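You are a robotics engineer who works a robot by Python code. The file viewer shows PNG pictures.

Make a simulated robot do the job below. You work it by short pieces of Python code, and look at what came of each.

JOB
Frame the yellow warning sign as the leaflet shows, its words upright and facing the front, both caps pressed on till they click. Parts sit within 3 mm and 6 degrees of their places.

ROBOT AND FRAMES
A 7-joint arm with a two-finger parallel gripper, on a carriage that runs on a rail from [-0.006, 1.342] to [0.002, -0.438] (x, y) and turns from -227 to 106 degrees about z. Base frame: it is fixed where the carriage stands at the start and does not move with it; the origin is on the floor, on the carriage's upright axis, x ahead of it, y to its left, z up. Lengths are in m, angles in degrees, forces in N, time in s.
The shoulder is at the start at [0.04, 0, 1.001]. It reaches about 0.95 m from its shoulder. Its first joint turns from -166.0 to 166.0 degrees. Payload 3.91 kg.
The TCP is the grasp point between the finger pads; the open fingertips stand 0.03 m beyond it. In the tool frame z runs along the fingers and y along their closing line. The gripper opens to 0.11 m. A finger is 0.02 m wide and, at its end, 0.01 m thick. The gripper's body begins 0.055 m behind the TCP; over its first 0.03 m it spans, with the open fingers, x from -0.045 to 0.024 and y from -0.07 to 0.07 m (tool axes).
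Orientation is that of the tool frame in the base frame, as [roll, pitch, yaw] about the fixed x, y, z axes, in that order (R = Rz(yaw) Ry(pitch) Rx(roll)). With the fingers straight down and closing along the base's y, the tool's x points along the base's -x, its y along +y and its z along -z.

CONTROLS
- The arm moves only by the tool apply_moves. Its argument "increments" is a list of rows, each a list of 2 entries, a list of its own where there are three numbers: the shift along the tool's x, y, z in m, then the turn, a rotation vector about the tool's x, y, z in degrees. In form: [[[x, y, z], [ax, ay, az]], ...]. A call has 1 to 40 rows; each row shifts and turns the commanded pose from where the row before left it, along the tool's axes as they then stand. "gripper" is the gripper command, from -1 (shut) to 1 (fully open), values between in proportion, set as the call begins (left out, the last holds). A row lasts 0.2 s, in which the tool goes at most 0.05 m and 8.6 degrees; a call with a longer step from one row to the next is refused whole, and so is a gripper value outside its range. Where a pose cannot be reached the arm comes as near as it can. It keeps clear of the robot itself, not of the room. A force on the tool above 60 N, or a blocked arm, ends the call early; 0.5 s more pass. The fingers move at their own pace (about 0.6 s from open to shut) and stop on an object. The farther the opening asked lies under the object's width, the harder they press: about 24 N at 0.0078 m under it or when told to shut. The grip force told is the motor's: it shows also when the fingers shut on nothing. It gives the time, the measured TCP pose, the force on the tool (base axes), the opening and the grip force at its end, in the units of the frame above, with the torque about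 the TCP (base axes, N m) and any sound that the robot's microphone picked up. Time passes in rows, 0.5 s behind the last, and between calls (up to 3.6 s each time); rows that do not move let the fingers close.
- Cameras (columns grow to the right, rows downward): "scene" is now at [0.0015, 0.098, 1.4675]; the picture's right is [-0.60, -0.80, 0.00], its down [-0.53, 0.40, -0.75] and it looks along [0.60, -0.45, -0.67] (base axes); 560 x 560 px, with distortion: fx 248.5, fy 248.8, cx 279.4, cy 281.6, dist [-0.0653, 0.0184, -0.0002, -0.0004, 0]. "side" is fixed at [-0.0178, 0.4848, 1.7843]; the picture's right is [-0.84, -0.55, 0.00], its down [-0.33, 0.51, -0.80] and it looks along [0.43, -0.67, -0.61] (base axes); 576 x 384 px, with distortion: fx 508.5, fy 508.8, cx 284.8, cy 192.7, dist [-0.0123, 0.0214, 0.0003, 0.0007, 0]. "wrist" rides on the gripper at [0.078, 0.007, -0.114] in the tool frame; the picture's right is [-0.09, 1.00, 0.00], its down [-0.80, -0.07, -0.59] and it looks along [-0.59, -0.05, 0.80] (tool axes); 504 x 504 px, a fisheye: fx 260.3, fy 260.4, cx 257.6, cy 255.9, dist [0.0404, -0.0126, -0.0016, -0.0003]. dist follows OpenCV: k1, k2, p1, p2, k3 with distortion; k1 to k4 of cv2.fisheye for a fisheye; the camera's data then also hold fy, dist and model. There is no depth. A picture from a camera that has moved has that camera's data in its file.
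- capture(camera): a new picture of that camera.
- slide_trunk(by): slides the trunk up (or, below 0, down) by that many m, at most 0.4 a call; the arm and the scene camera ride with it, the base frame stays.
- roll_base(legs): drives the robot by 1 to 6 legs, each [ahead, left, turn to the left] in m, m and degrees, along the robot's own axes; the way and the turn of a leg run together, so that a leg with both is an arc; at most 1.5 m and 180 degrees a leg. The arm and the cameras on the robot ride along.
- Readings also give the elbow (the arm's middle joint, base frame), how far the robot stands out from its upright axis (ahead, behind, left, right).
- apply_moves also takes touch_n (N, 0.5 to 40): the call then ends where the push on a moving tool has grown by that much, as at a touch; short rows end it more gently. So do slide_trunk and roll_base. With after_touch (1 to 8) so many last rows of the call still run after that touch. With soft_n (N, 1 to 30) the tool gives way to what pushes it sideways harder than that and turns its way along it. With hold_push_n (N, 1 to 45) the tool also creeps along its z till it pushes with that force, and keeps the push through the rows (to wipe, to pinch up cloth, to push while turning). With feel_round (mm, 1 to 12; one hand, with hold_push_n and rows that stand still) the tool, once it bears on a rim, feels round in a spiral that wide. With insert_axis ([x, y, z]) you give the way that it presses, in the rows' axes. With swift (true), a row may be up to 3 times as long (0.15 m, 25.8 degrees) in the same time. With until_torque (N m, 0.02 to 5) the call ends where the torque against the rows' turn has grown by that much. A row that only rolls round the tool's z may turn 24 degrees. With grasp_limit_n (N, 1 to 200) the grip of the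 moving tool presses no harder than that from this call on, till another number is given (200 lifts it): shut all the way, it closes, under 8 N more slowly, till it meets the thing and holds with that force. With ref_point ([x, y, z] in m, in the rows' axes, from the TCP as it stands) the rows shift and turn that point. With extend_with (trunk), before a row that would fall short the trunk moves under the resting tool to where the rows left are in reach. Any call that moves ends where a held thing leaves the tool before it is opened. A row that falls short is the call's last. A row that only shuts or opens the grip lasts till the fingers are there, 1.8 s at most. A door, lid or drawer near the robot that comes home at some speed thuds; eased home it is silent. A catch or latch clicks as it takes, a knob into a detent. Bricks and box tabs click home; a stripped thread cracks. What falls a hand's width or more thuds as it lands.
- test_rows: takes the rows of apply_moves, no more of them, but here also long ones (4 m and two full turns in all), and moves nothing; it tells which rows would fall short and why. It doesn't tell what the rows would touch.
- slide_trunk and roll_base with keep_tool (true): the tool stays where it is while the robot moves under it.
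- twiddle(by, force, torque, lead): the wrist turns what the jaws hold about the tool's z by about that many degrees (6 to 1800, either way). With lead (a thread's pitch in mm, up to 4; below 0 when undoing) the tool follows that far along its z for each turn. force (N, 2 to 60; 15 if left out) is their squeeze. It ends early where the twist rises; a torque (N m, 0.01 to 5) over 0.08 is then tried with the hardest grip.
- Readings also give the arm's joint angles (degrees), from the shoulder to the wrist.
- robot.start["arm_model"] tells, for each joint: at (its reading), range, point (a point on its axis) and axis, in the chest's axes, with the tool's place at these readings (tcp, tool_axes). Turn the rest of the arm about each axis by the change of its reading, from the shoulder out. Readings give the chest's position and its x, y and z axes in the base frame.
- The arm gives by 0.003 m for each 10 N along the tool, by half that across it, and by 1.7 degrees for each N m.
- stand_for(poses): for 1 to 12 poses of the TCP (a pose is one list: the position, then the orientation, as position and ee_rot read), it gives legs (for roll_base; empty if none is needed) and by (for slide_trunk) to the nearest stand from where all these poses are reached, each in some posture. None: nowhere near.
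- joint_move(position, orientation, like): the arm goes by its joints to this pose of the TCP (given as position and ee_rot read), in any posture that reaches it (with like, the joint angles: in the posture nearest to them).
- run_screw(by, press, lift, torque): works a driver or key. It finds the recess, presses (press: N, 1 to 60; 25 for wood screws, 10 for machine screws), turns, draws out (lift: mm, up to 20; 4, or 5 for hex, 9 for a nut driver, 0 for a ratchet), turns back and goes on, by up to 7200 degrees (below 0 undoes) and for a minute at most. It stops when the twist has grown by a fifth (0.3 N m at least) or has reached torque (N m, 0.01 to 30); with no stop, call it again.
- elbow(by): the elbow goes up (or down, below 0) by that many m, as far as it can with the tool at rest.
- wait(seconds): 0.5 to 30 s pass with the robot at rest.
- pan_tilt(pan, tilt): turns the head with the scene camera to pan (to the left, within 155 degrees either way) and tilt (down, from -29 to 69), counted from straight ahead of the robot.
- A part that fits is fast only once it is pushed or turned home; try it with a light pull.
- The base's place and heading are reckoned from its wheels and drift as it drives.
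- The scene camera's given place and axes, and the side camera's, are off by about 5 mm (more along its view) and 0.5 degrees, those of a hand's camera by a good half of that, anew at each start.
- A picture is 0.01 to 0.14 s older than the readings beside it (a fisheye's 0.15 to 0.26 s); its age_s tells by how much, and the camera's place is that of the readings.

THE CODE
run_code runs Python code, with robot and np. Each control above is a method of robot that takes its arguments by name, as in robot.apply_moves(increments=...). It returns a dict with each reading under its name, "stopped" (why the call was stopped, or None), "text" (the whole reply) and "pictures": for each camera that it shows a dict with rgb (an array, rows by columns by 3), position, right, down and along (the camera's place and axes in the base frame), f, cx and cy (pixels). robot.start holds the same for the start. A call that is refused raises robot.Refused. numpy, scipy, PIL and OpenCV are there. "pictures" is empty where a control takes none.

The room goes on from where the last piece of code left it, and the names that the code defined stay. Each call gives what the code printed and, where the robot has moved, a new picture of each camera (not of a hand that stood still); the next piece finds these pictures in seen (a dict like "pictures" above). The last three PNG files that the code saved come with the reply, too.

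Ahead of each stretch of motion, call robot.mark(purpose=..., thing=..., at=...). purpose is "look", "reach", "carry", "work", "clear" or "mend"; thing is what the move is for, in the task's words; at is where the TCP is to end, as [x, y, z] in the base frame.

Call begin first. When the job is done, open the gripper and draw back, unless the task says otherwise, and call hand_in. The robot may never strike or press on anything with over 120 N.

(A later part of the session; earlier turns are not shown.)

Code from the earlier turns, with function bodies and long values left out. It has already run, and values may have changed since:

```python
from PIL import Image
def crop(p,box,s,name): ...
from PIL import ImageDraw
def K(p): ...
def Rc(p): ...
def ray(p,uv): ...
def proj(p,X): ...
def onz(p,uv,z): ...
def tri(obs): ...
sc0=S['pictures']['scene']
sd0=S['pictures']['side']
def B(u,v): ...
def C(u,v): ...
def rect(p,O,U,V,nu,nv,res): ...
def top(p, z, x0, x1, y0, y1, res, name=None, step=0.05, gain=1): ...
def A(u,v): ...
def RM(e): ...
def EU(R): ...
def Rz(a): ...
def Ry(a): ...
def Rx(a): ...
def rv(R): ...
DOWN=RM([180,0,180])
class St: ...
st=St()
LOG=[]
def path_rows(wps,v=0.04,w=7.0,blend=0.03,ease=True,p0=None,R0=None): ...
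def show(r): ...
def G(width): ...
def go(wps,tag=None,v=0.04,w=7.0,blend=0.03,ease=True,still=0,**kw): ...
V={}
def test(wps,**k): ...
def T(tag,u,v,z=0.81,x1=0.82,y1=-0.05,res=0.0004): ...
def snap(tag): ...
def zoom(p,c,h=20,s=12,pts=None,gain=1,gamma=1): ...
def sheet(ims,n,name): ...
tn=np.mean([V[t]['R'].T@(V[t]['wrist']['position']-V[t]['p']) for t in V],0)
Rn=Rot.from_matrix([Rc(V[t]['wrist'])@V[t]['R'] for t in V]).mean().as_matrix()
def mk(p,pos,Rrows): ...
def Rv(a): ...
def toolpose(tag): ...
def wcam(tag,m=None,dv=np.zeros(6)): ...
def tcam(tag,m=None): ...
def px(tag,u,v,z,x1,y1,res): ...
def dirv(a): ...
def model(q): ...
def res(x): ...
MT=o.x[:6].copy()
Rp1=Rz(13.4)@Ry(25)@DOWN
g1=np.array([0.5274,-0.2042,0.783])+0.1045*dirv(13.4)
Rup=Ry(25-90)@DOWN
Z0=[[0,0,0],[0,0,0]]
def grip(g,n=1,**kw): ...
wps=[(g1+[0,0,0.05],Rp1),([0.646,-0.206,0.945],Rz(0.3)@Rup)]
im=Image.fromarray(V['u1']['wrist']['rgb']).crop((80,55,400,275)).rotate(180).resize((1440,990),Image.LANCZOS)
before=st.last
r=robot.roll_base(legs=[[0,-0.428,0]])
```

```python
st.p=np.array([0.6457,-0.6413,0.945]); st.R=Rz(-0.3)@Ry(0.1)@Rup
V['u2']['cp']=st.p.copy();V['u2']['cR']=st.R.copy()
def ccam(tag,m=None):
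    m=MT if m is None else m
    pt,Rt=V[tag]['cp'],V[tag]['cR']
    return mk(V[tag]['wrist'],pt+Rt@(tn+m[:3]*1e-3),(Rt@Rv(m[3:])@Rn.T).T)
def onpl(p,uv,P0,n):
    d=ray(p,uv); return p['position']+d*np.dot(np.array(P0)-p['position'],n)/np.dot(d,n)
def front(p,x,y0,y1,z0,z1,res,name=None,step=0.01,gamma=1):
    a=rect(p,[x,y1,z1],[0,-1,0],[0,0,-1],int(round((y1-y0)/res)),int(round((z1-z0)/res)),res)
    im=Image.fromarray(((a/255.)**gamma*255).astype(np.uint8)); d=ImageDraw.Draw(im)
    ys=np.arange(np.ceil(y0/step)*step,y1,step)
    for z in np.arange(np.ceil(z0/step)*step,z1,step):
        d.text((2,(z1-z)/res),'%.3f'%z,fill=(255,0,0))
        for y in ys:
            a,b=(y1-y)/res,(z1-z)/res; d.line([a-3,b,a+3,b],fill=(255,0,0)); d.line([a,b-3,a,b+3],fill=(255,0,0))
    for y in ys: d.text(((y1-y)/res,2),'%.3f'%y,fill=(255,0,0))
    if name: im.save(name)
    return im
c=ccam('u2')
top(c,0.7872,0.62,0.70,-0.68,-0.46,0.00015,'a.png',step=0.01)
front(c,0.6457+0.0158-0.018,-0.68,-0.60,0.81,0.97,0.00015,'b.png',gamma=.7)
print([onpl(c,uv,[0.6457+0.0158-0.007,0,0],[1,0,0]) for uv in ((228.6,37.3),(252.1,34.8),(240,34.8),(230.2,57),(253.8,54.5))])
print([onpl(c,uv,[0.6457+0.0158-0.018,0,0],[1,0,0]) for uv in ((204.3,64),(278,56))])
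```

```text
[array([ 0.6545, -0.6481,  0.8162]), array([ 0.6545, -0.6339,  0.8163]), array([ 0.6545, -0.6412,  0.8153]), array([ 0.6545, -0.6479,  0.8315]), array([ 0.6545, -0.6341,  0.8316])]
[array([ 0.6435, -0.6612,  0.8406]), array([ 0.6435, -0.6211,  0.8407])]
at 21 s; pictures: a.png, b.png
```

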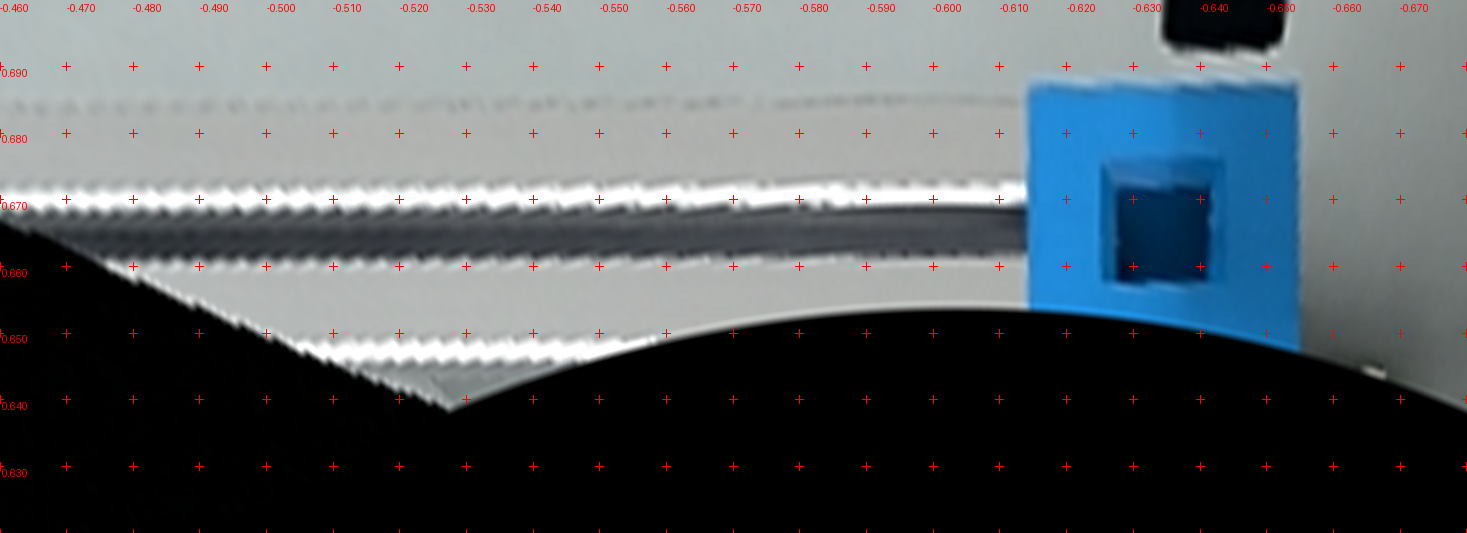

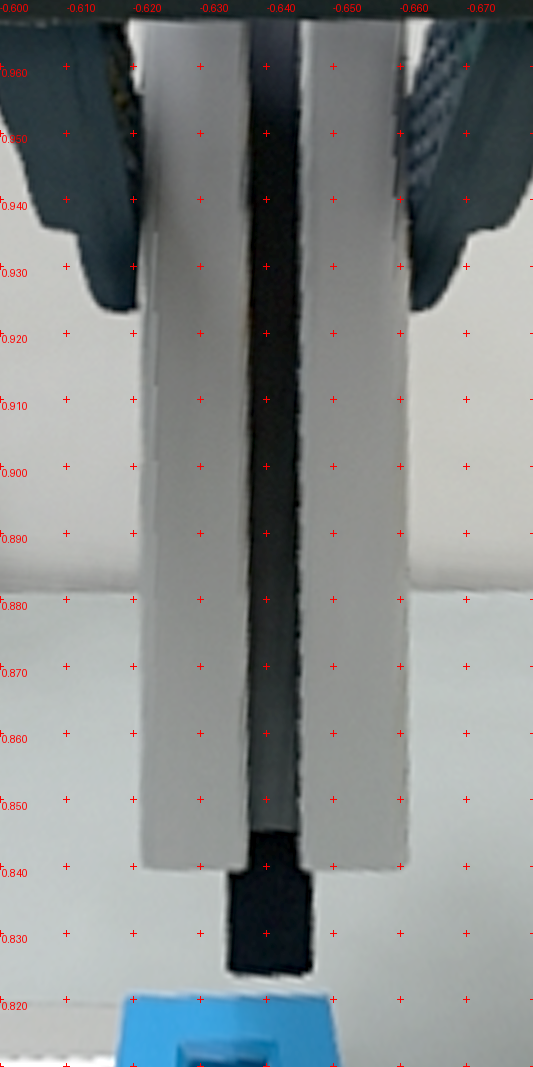

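```python
Ri=Rz(0.35)@Ry(0.0)@Rup
r=go([([0.6492,-0.6349,0.921],Ri)],tag='u3',v=0.012)
c=ccam('u3')
top(c,0.7872,0.62,0.70,-0.68,-0.46,0.00015,'a.png',step=0.01)
crop(V['u3']['wrist'],(120,0,400,140),5,'b.png')
```

```text
pos [0.6494, -0.6348, 0.9204] rot [-180.0, 64.9, -179.8] F [0.0, -0.2, -3.0] M [0.0, 0.02, -0.02] w 0.0398 gf 24.0 stop None
  J [71.5, 55.1, 61.8, 113.6, 5.6, -22.8, -56.6] chest [0.0024, -0.4294, 1.0021] dp [ 0.2  0.1 -0.6] dr [-0.    0.1  -0.15]
   {"joints allow a turn about the tool's z of": [320.0, -290.0]}
at 22 s; pictures: scene, wrist, side, a.png, b.png
```

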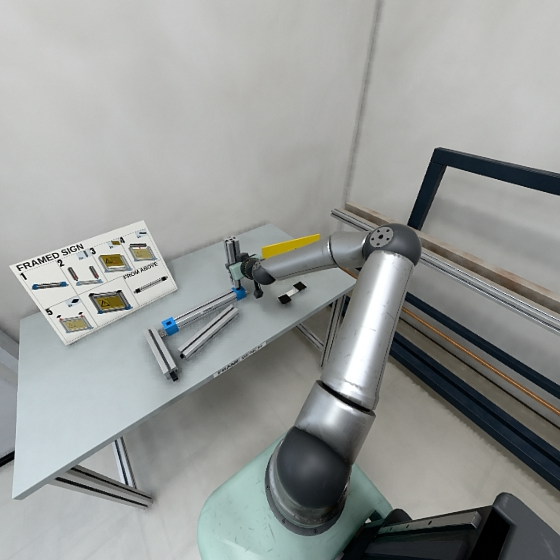

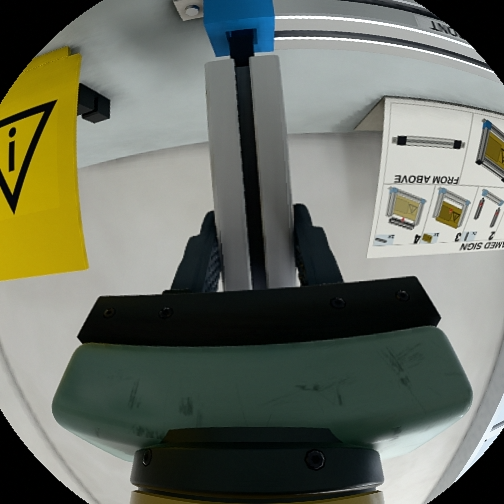

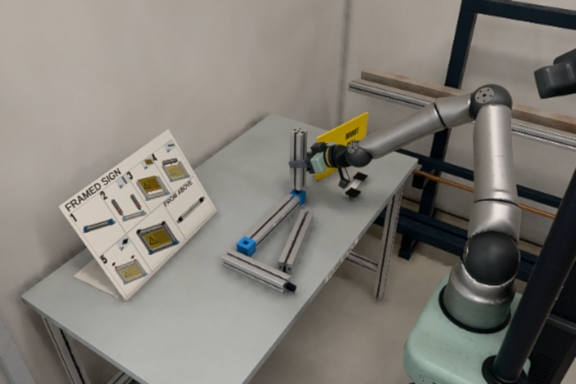

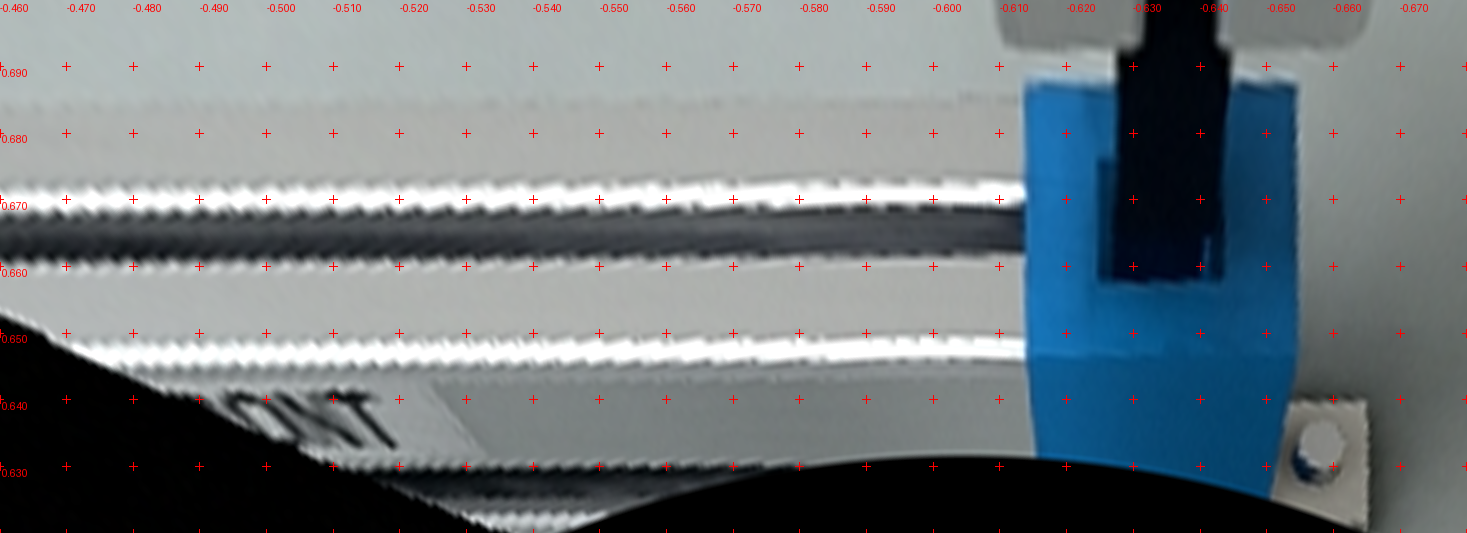

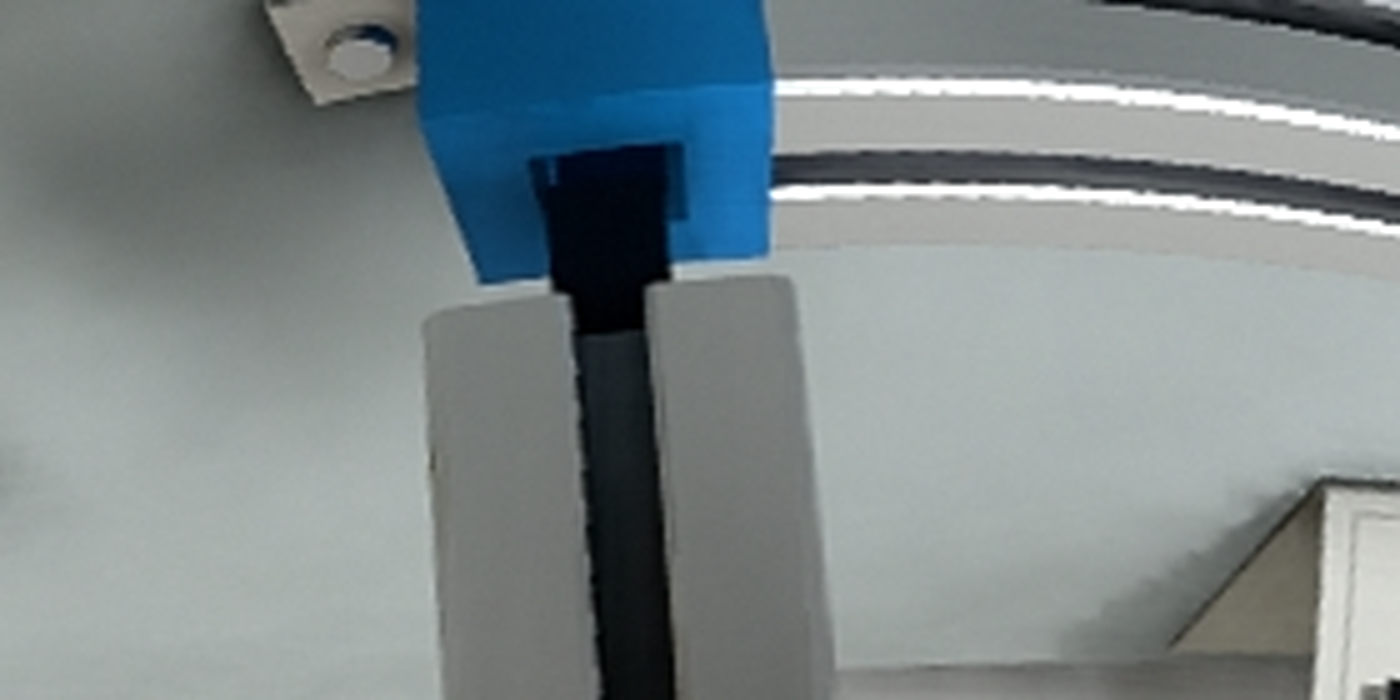

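```python
robot.mark(purpose='work',thing='first post',at=[0.6502,-0.6345,0.891])
r=go([([0.6502,-0.6345,0.918],Ri),([0.6502,-0.6345,0.888],Ri)],tag='u4',v=0.004,ease=False,blend=0.001,touch_n=15)
print(r['text'])
crop(V['u4']['wrist'],(120,0,400,140),5,'b.png')
```

```text
pos [0.6489, -0.6348, 0.8928] rot [-179.9, 65.3, -179.8] F [-1.2, 0.7, 12.0] M [0.04, 0.05, -0.03] w 0.0398 gf 23.9 stop None
  J [70.6, 59.2, 60.4, 113.5, 2.5, -25.5, -56.8] chest [0.0024, -0.4284, 1.0014] dp [-1.3 -0.3  4.8] dr [-0.04 -0.3  -0.24]
   {"joints allow a turn about the tool's z of": [320.0, -290.0]}
clock: 24.3
position: [0.6489, -0.6348, 0.8928]
ee_rot: [-179.9, 65.3, -179.8]
contact_force: [-1.2, 0.7, 12.0]
moment: [0.04, 0.05, -0.03]
gripper_width: 0.0398
gripper_force: 23.9
joint angles: [70.6, 59.2, 60.4, 113.5, 2.5, -25.5, -56.8]
elbow: [0.1813, -0.7361, 1.1801]
joints allow a turn about the tool's z of: [320.0, -290.0]
trunk travel left (down, up): [-0.446, 0.144]
robot x, y, heading: [0.0019, -0.4319, -0.8]
stands out: [0.681, 0.209, 1.983, 0.388]
chest position: [0.0024, -0.4284, 1.0014]
chest axes: [[0.9999, -0.0104, 0.0007], [0.0104, 0.9999, -0.0003], [-0.0007, 0.0003, 1.0]]
head pan, tilt: [-37.0, 41.8]
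at 24 s; pictures: scene, wrist, side, b.png
```

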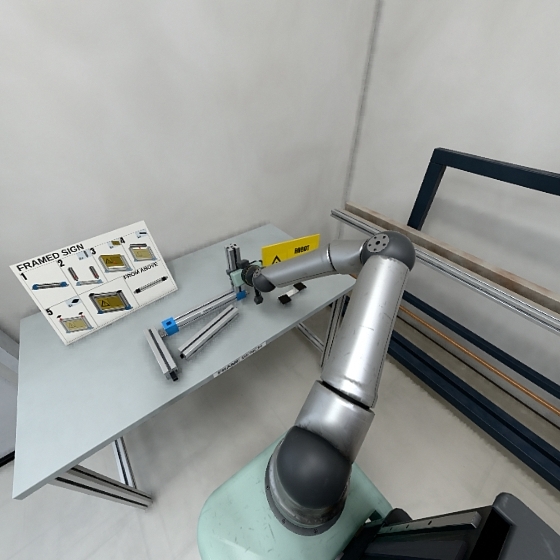

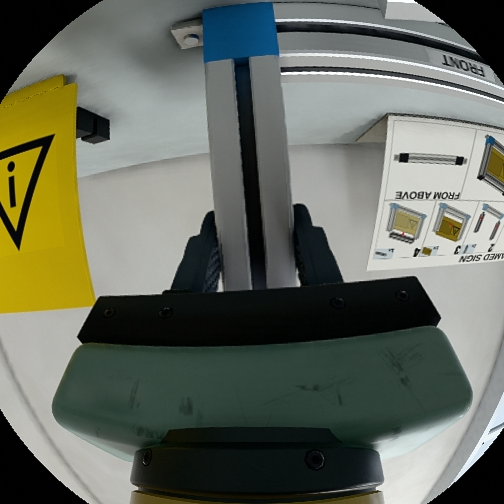

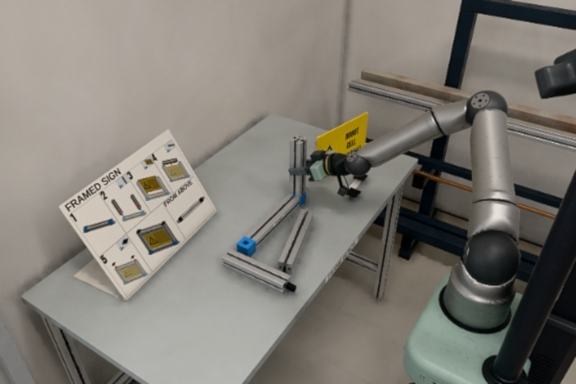

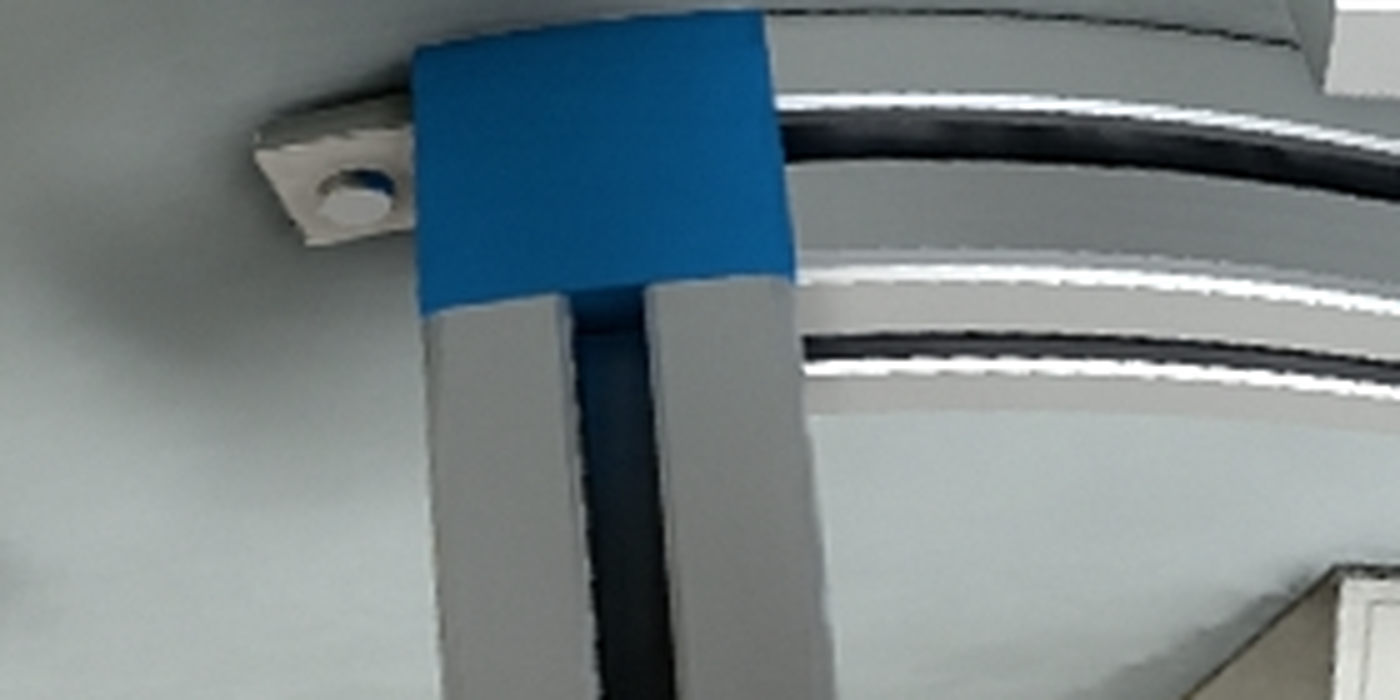

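```python
r=go([([0.650,-0.6345,0.8845],Ri)],tag='u5',v=0.002,ease=False)
r=go([([0.650,-0.6345,0.8945],Ri)],tag='u6',v=0.004,ease=False,still=2)
sheet([zoom(V[t]['wrist'],(243,55),h=45,s=5,gamma=.7) for t in ('u4','u5','u6')],3,'b.png')
```

```text
pos [0.6489, -0.6347, 0.8927] rot [-179.8, 65.5, -179.7] F [-1.2, 1.2, 18.1] M [0.13, -0.04, -0.03] w 0.0398 gf 24.3 stop None
  J [70.7, 59.4, 60.5, 113.5, 2.1, -25.8, -56.8] chest [0.0021, -0.4284, 1.0012] dp [-1.1 -0.2  8.2] dr [-0.08 -0.5  -0.23]
   {"joints allow a turn about the tool's z of": [320.0, -290.0]}
pos [0.6503, -0.6359, 0.8944] rot [179.9, 65.1, 179.9] F [0.4, -0.2, -3.6] M [0.04, -0.05, 0.03] w 0.0398 gf 23.7 stop None
  J [70.6, 58.8, 60.4, 113.4, 2.6, -25.1, -56.5] chest [0.0034, -0.429, 1.0002] dp [ 0.3 -1.4 -0.1] dr [ 0.04 -0.1  -0.36]
   {'mean force': [1.41, 0.26, -2.95], "joints allow a turn about the tool's z of": [320.0, -290.0]}
at 26 s; pictures: scene, wrist, side, b.png
```

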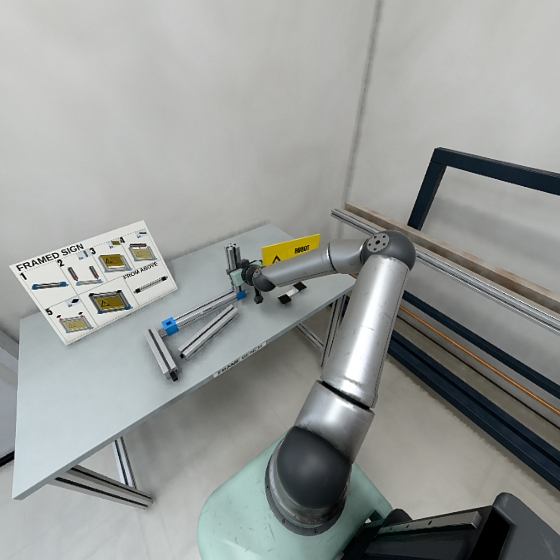

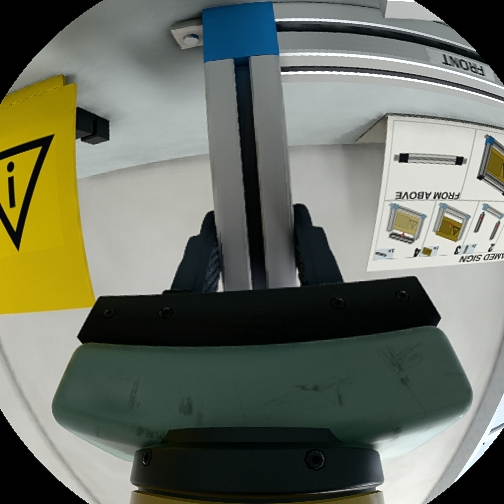

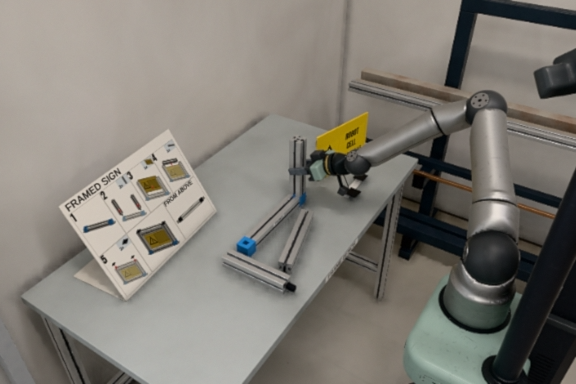

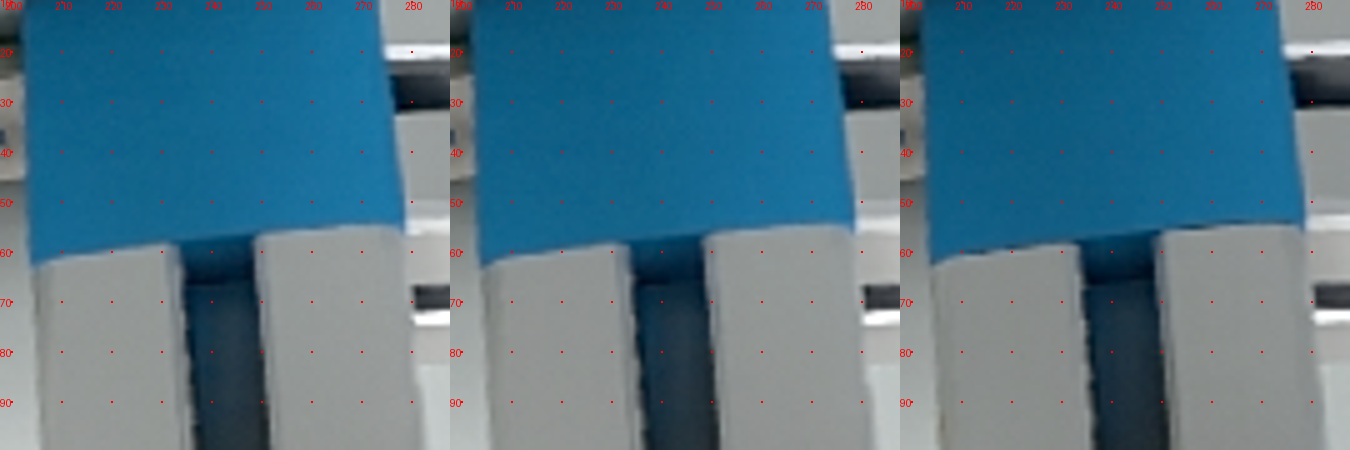

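```python
r=go([([0.6503,-0.6345,0.878],Ri)],tag='u7',v=0.004,ease=False)
print(r['text'][-200:])
r=go([([0.6503,-0.6345,0.895],Ri)],tag='u8',v=0.006,ease=False,still=2)
sheet([zoom(V[t]['wrist'],(243,55),h=45,s=5,gamma=.7) for t in ('u5','u7','u8')],3,'b.png')
```

```text
pos [0.6494, -0.6344, 0.8874] rot [-179.9, 66.1, -179.7] F [-1.7, -0.3, 19.8] M [0.15, -0.22, -0.03] w 0.04 gf 24.5 stop None
  J [71.3, 61.4, 61.2, 113.5, 1.9, -26.5, -58.5] chest [0.0005, -0.4282, 1.0021] dp [-0.9  0.1  9.4] dr [-0.04 -1.1  -0.14]
   {"joints allow a turn about the tool's z of": [320.0, -280.0]}
nds out: [0.681, 0.209, 1.983, 0.396]
chest position: [0.0005, -0.4282, 1.0021]
chest axes: [[0.9999, -0.0104, 0.0011], [0.0104, 0.9999, -0.0003], [-0.0011, 0.0003, 1.0]]
head pan, tilt: [-37.0, 41.8]
pos [0.6509, -0.6349, 0.8933] rot [179.7, 65.1, 179.9] F [1.8, 0.8, -3.7] M [0.06, -0.12, 0.08] w 0.0403 gf 23.8 stop None
  J [71.1, 59.5, 61.1, 113.4, 3.3, -25.1, -57.9] chest [0.002, -0.4291, 1.0016] dp [ 0.6 -0.4 -1.7] dr [ 0.13 -0.1  -0.18]
   {'mean force': [1.89, 0.22, -3.55], "joints allow a turn about the tool's z of": [320.0, -290.0]}
at 29 s; pictures: scene, wrist, side, b.png
```

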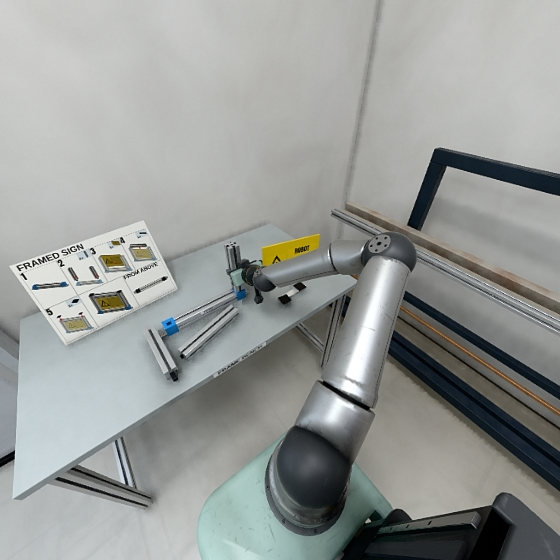

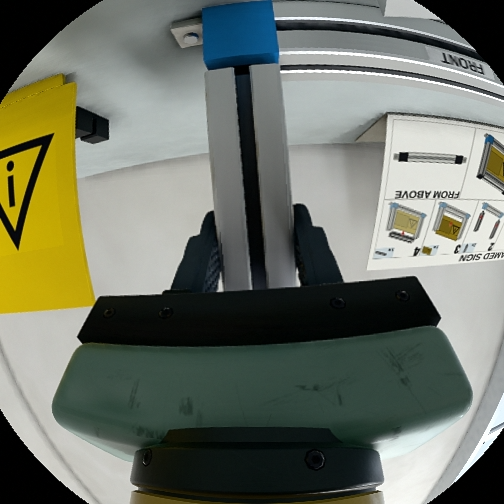

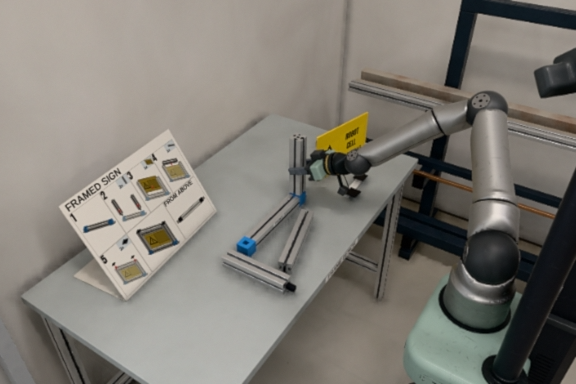

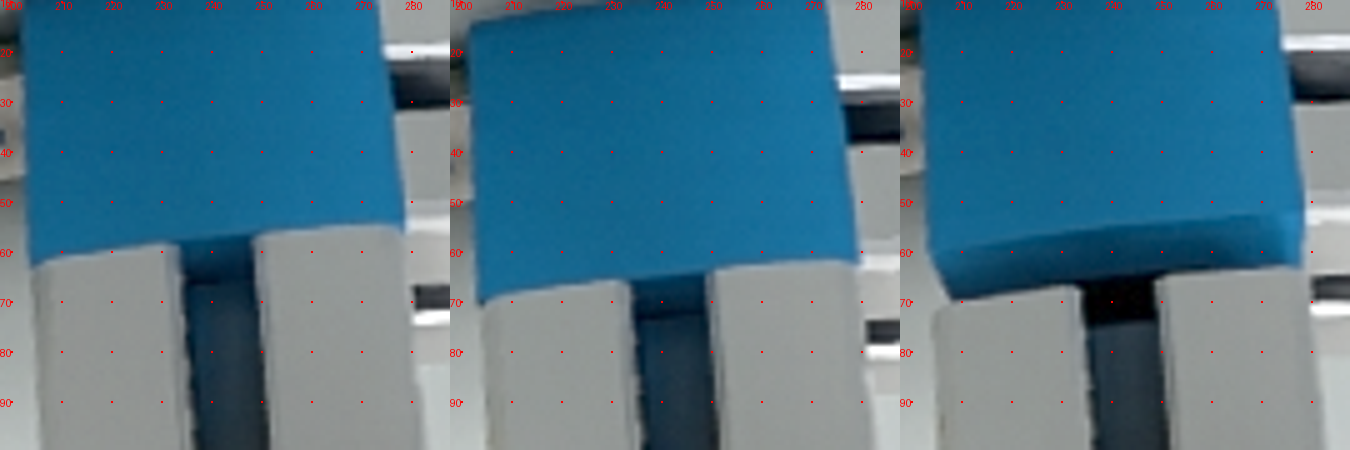

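```python
r=go([([0.6508,-0.6345,0.8862],Ri)],tag='u9',v=0.005,ease=False)
robot.mark(purpose='clear',thing='first post',at=[0.58,-0.6345,0.915])
r=grip(G(0.068)); snap('u10')
Rp2=Rz(1.75)@Ry(25)@DOWN
g2=np.array([0.487,-0.294,0.783])+0.1045*dirv(1.75)
wps=[([0.575,-0.6345,0.918],Ri),(g2-0.065*Rp2[:,2],Rp2)]
test(wps)
robot.mark(purpose='reach',thing='second post',at=g2.tolist())
r=go(wps,tag='x1',blend=0.025)
top(ccam('x1'),0.7872,0.46,0.70,-0.50,-0.20,0.0002,'a.png',step=0.02)
sheet([zoom(V[t]['wrist'],(243,55),h=45,s=5,gamma=.7) for t in ('u9','u10')],3,'b.png')
```

```text
pos [0.6497, -0.6357, 0.8867] rot [179.8, 65.1, 180.0] F [-0.1, 1.3, 1.6] M [0.1, -0.11, 0.0] w 0.0403 gf 24.3 stop None
  J [70.9, 60.5, 60.7, 113.3, 2.5, -25.7, -58.0] chest [0.0017, -0.429, 1.0017] dp [-1.1 -1.2  0.5] dr [ 0.08 -0.1  -0.17]
   {"joints allow a turn about the tool's z of": [320.0, -290.0]}
pos [0.6499, -0.6359, 0.8868] rot [179.8, 65.1, -180.0] F [-0.3, -0.5, 0.0] M [0.01, 0.0, 0.02] w 0.0678 gf 0.1 stop None
  J [70.8, 60.3, 60.6, 113.3, 2.6, -25.7, -57.9] chest [0.0018, -0.4291, 1.0016] dp [-0.9 -1.4  0.6] dr [ 0.08 -0.1  -0.17]
   {'mean force': [0.18, 0.12, -0.49], "joints allow a turn about the tool's z of": [320.0, -290.0]}
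every row is in reach
pos [0.6191, -0.2908, 0.8406] rot [-179.9, -25.1, -178.5] F [-0.7, 0.3, 0.8] M [0.0, -0.02, -0.04] w 0.0678 gf 0.1 stop None
  J [-22.4, 60.2, -20.3, 60.1, 20.0, 87.8, 0.5] chest [0.0017, -0.4291, 1.0015] dp [ 0.2 -0.8 -1.3] dr [-0.09  0.1  -0.21]
   {"joints allow a turn about the tool's z of": [190.0, -200.0]}
at 35 s; pictures: scene, wrist, side, a.png, b.png
```

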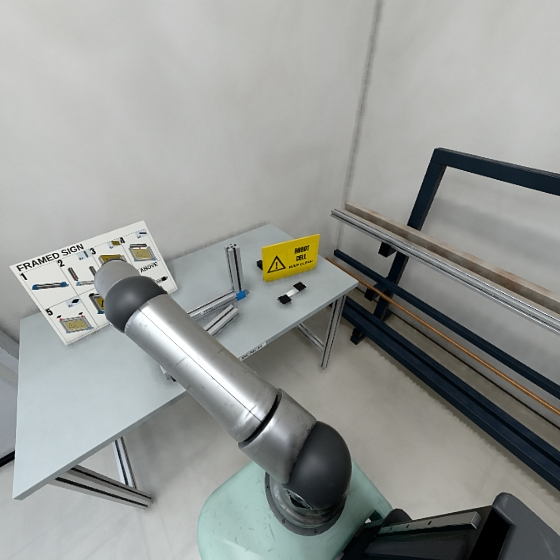

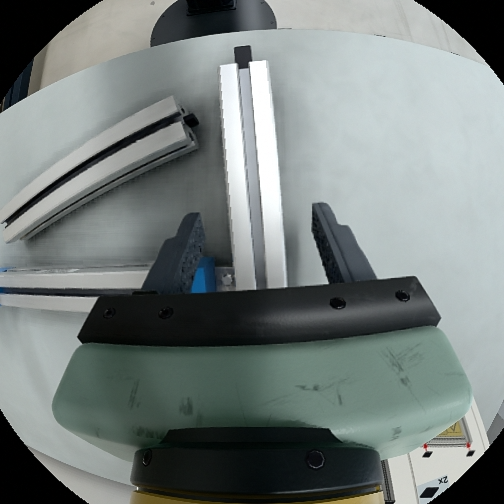

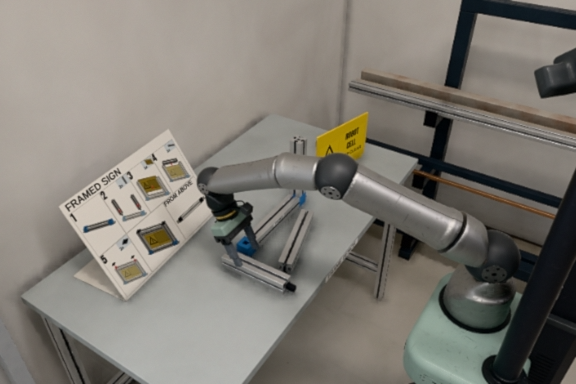

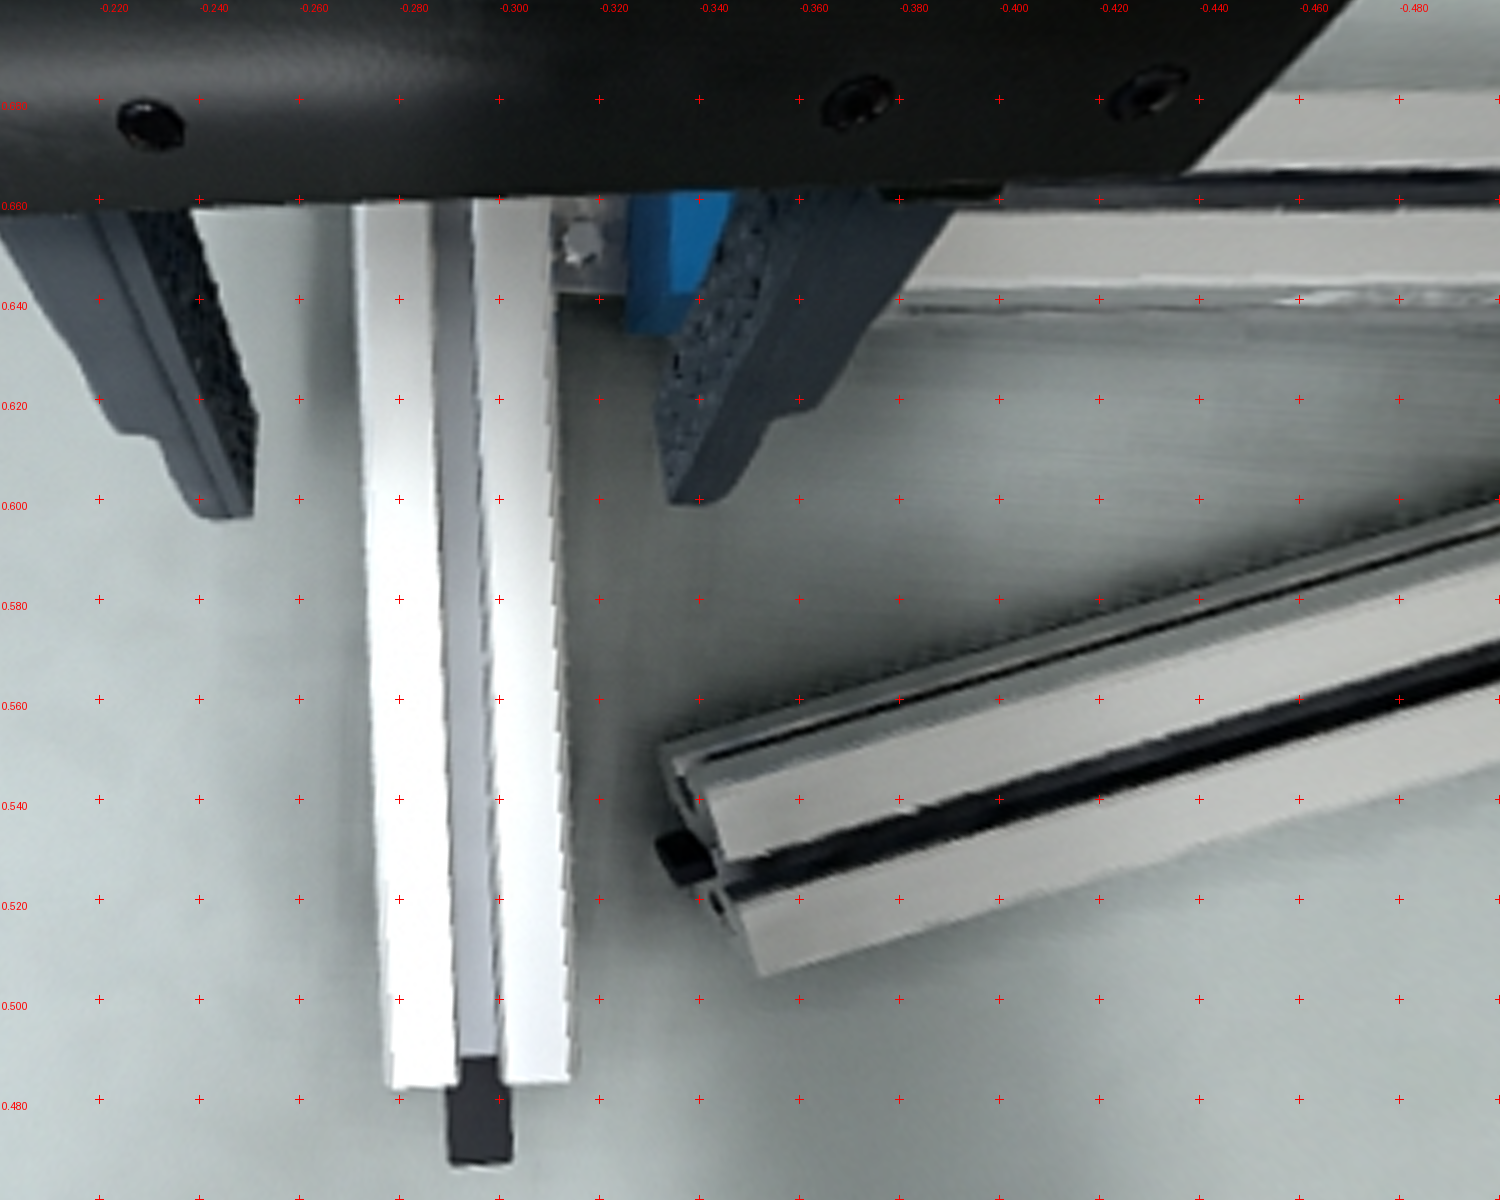

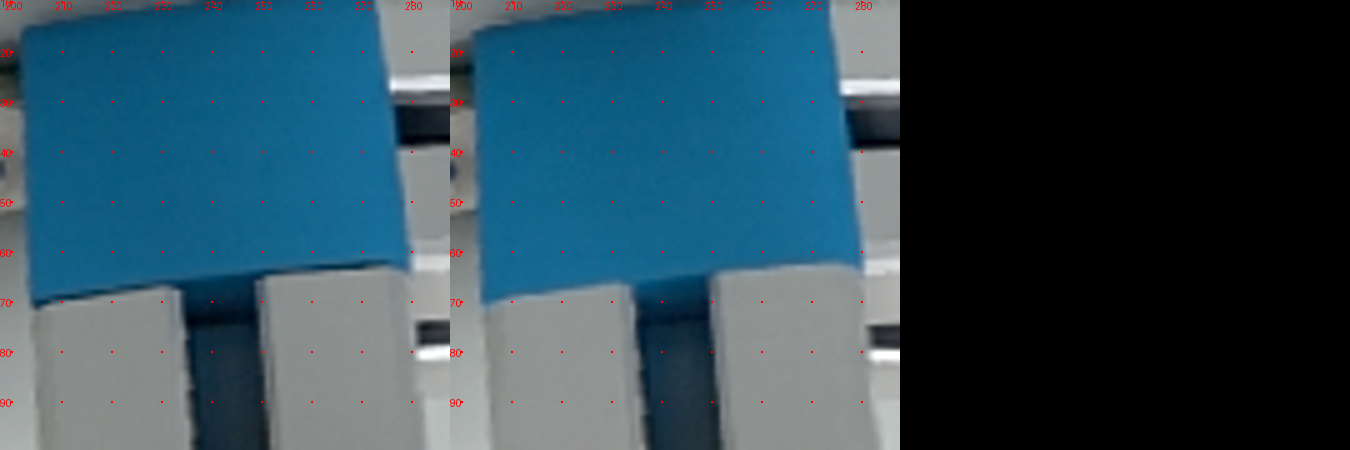

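```python
Rp2=Rz(1.8)@Ry(25)@DOWN
g2=np.array([0.483,-0.296,0.783])+0.1045*dirv(1.8)
robot.mark(purpose='reach',thing='second post',at=g2.tolist())
r=go([(g2,Rp2)],tag='x2',v=0.02,touch_n=8,ease=False)
top(ccam('x2'),0.7872,0.46,0.70,-0.50,-0.20,0.0002,'a.png',step=0.02)
```

```text
pos [0.5881, -0.2914, 0.7817] rot [180.0, -24.9, -178.5] F [0.6, 0.2, -0.3] M [0.02, -0.01, -0.01] w 0.0678 gf 0.1 stop None
  J [-24.6, 60.7, -20.8, 70.4, 21.8, 77.8, -1.9] chest [0.0018, -0.4291, 1.0018] dp [ 0.7  1.3 -1.3] dr [ 0.  -0.1 -0.3]
   {"joints allow a turn about the tool's z of": [190.0, -210.0]}
at 38 s; pictures: scene, wrist, side, a.png
```

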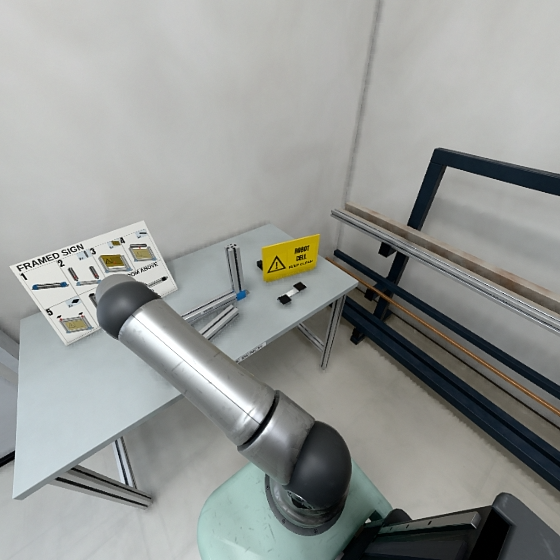

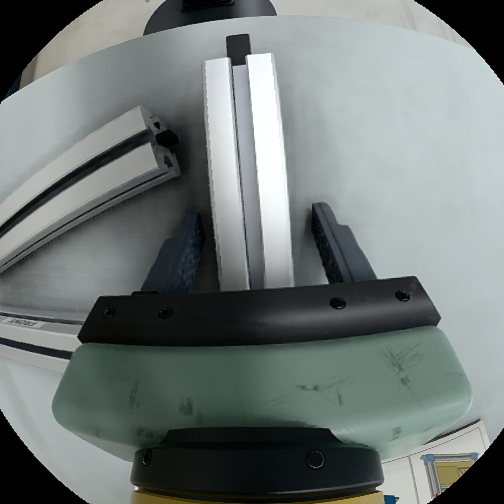

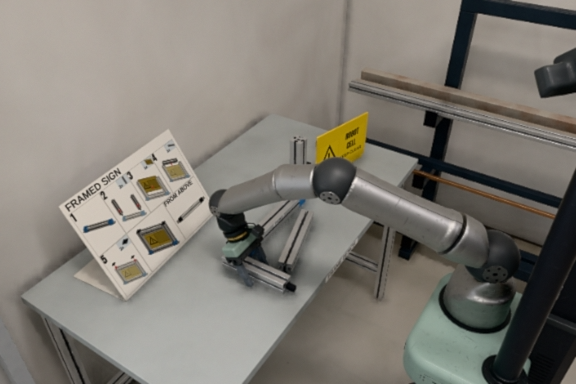

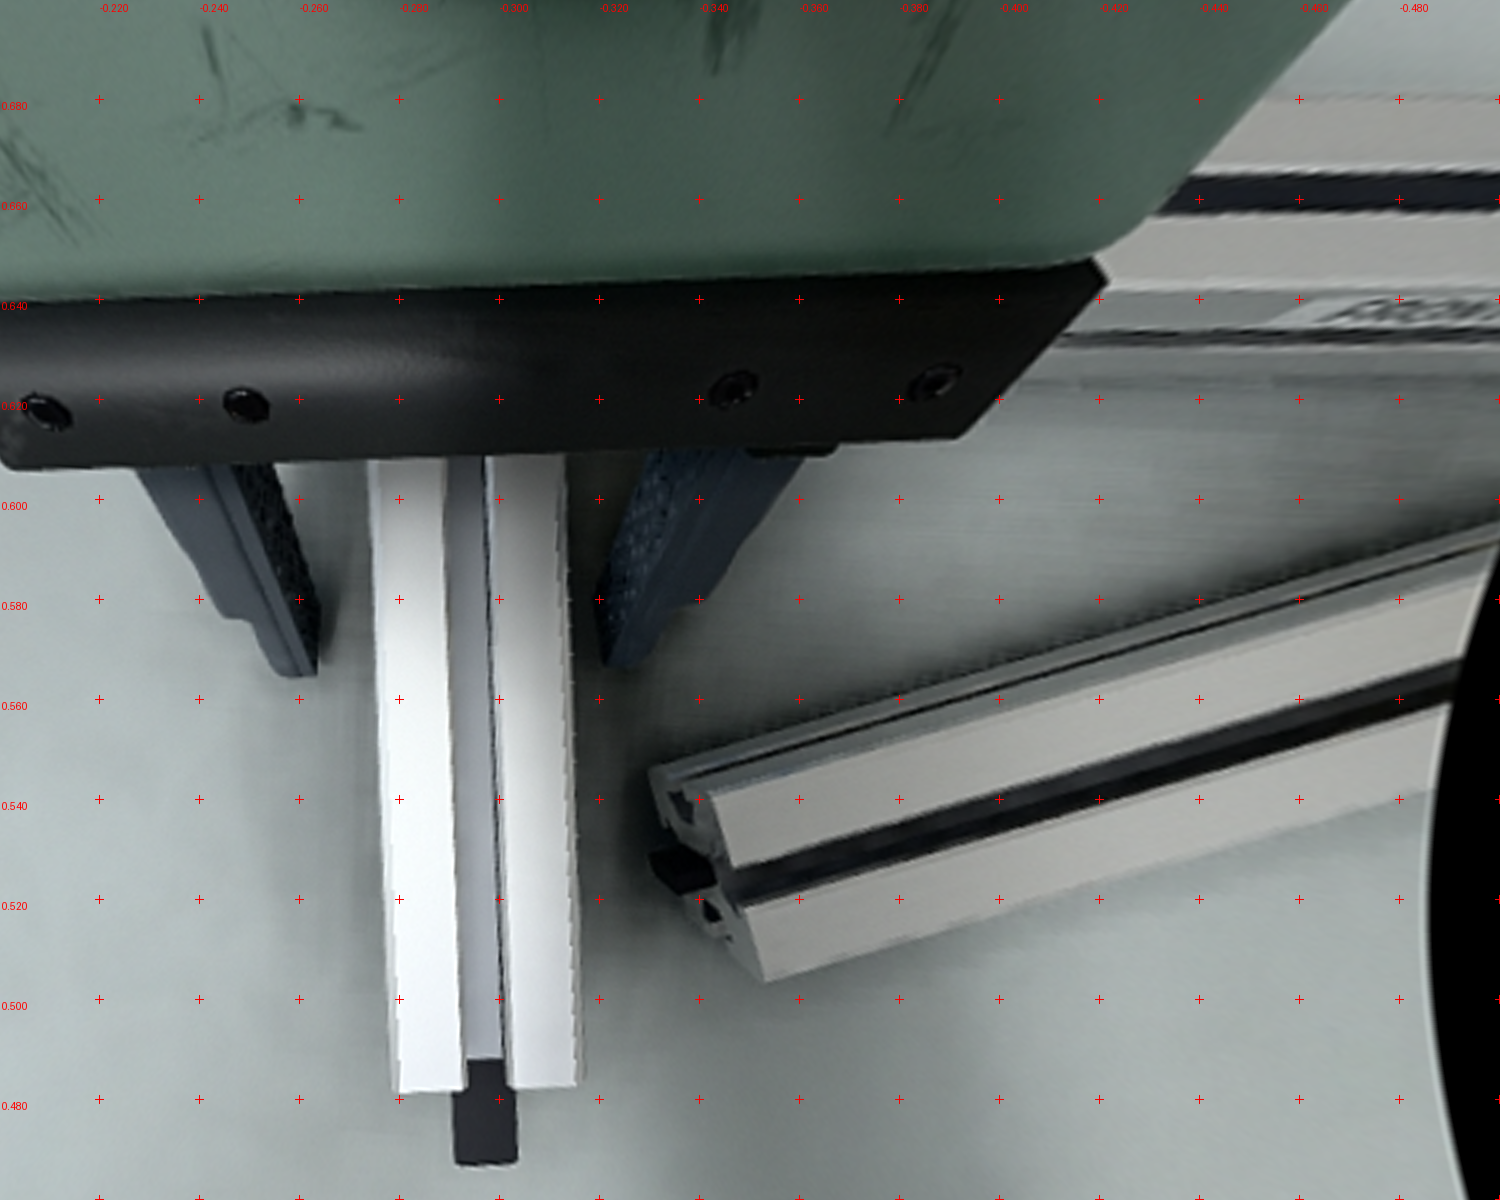

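```python
r=grip(-1); snap('g2')
wps=[(g2+[0,0,0.055],Rp2),([0.635,-0.303,0.942],Ry(14)@Ri),([0.6485,-0.354,0.930],Ri)]
test(wps)
if 0.034<r['gripper_width']<0.043:
    robot.mark(purpose='carry',thing='second post',at=[0.6485,-0.354,0.892])
    r=go(wps,tag='x3',v=0.03,w=6.5,blend=0.02)
    c=ccam('x3')
    top(c,0.7872,0.62,0.70,-0.53,-0.31,0.00015,'a.png',step=0.01)
    sheet([zoom(V[t]['wrist'],(243,50),h=45,s=8,gamma=.7) for t in ('u3','x3')],2,'b.png')
```

```text
pos [0.5875, -0.2926, 0.7822] rot [-180.0, -24.9, -178.3] F [-0.1, 0.2, 0.3] M [-0.03, 0.07, -0.01] w 0.0396 gf 23.9 stop None
  J [-24.5, 60.8, -20.8, 70.2, 21.8, 77.9, -1.9] chest [0.0018, -0.4291, 1.0018] dp [ 0.1  0.1 -0.8] dr [ 0.  -0.1 -0.1]
   {'mean force': [0.09, -0.3, -0.01], "joints allow a turn about the tool's z of": [190.0, -210.0]}
every row is in reach
pos [0.6482, -0.3547, 0.9324] rot [-179.7, 64.8, -179.4] F [0.6, -0.3, -2.7] M [0.03, 0.05, -0.04] w 0.0396 gf 24.3 stop None
  J [-23.2, 30.2, -14.9, 121.6, 9.2, -35.0, 3.1] chest [0.0018, -0.4291, 1.0019] dp [-0.3 -0.7  2.4] dr [-0.13  0.2  -0.02]
   {"joints allow a turn about the tool's z of": [300.0, -300.0]}
at 43 s; pictures: scene, wrist, side, a.png, b.png
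```

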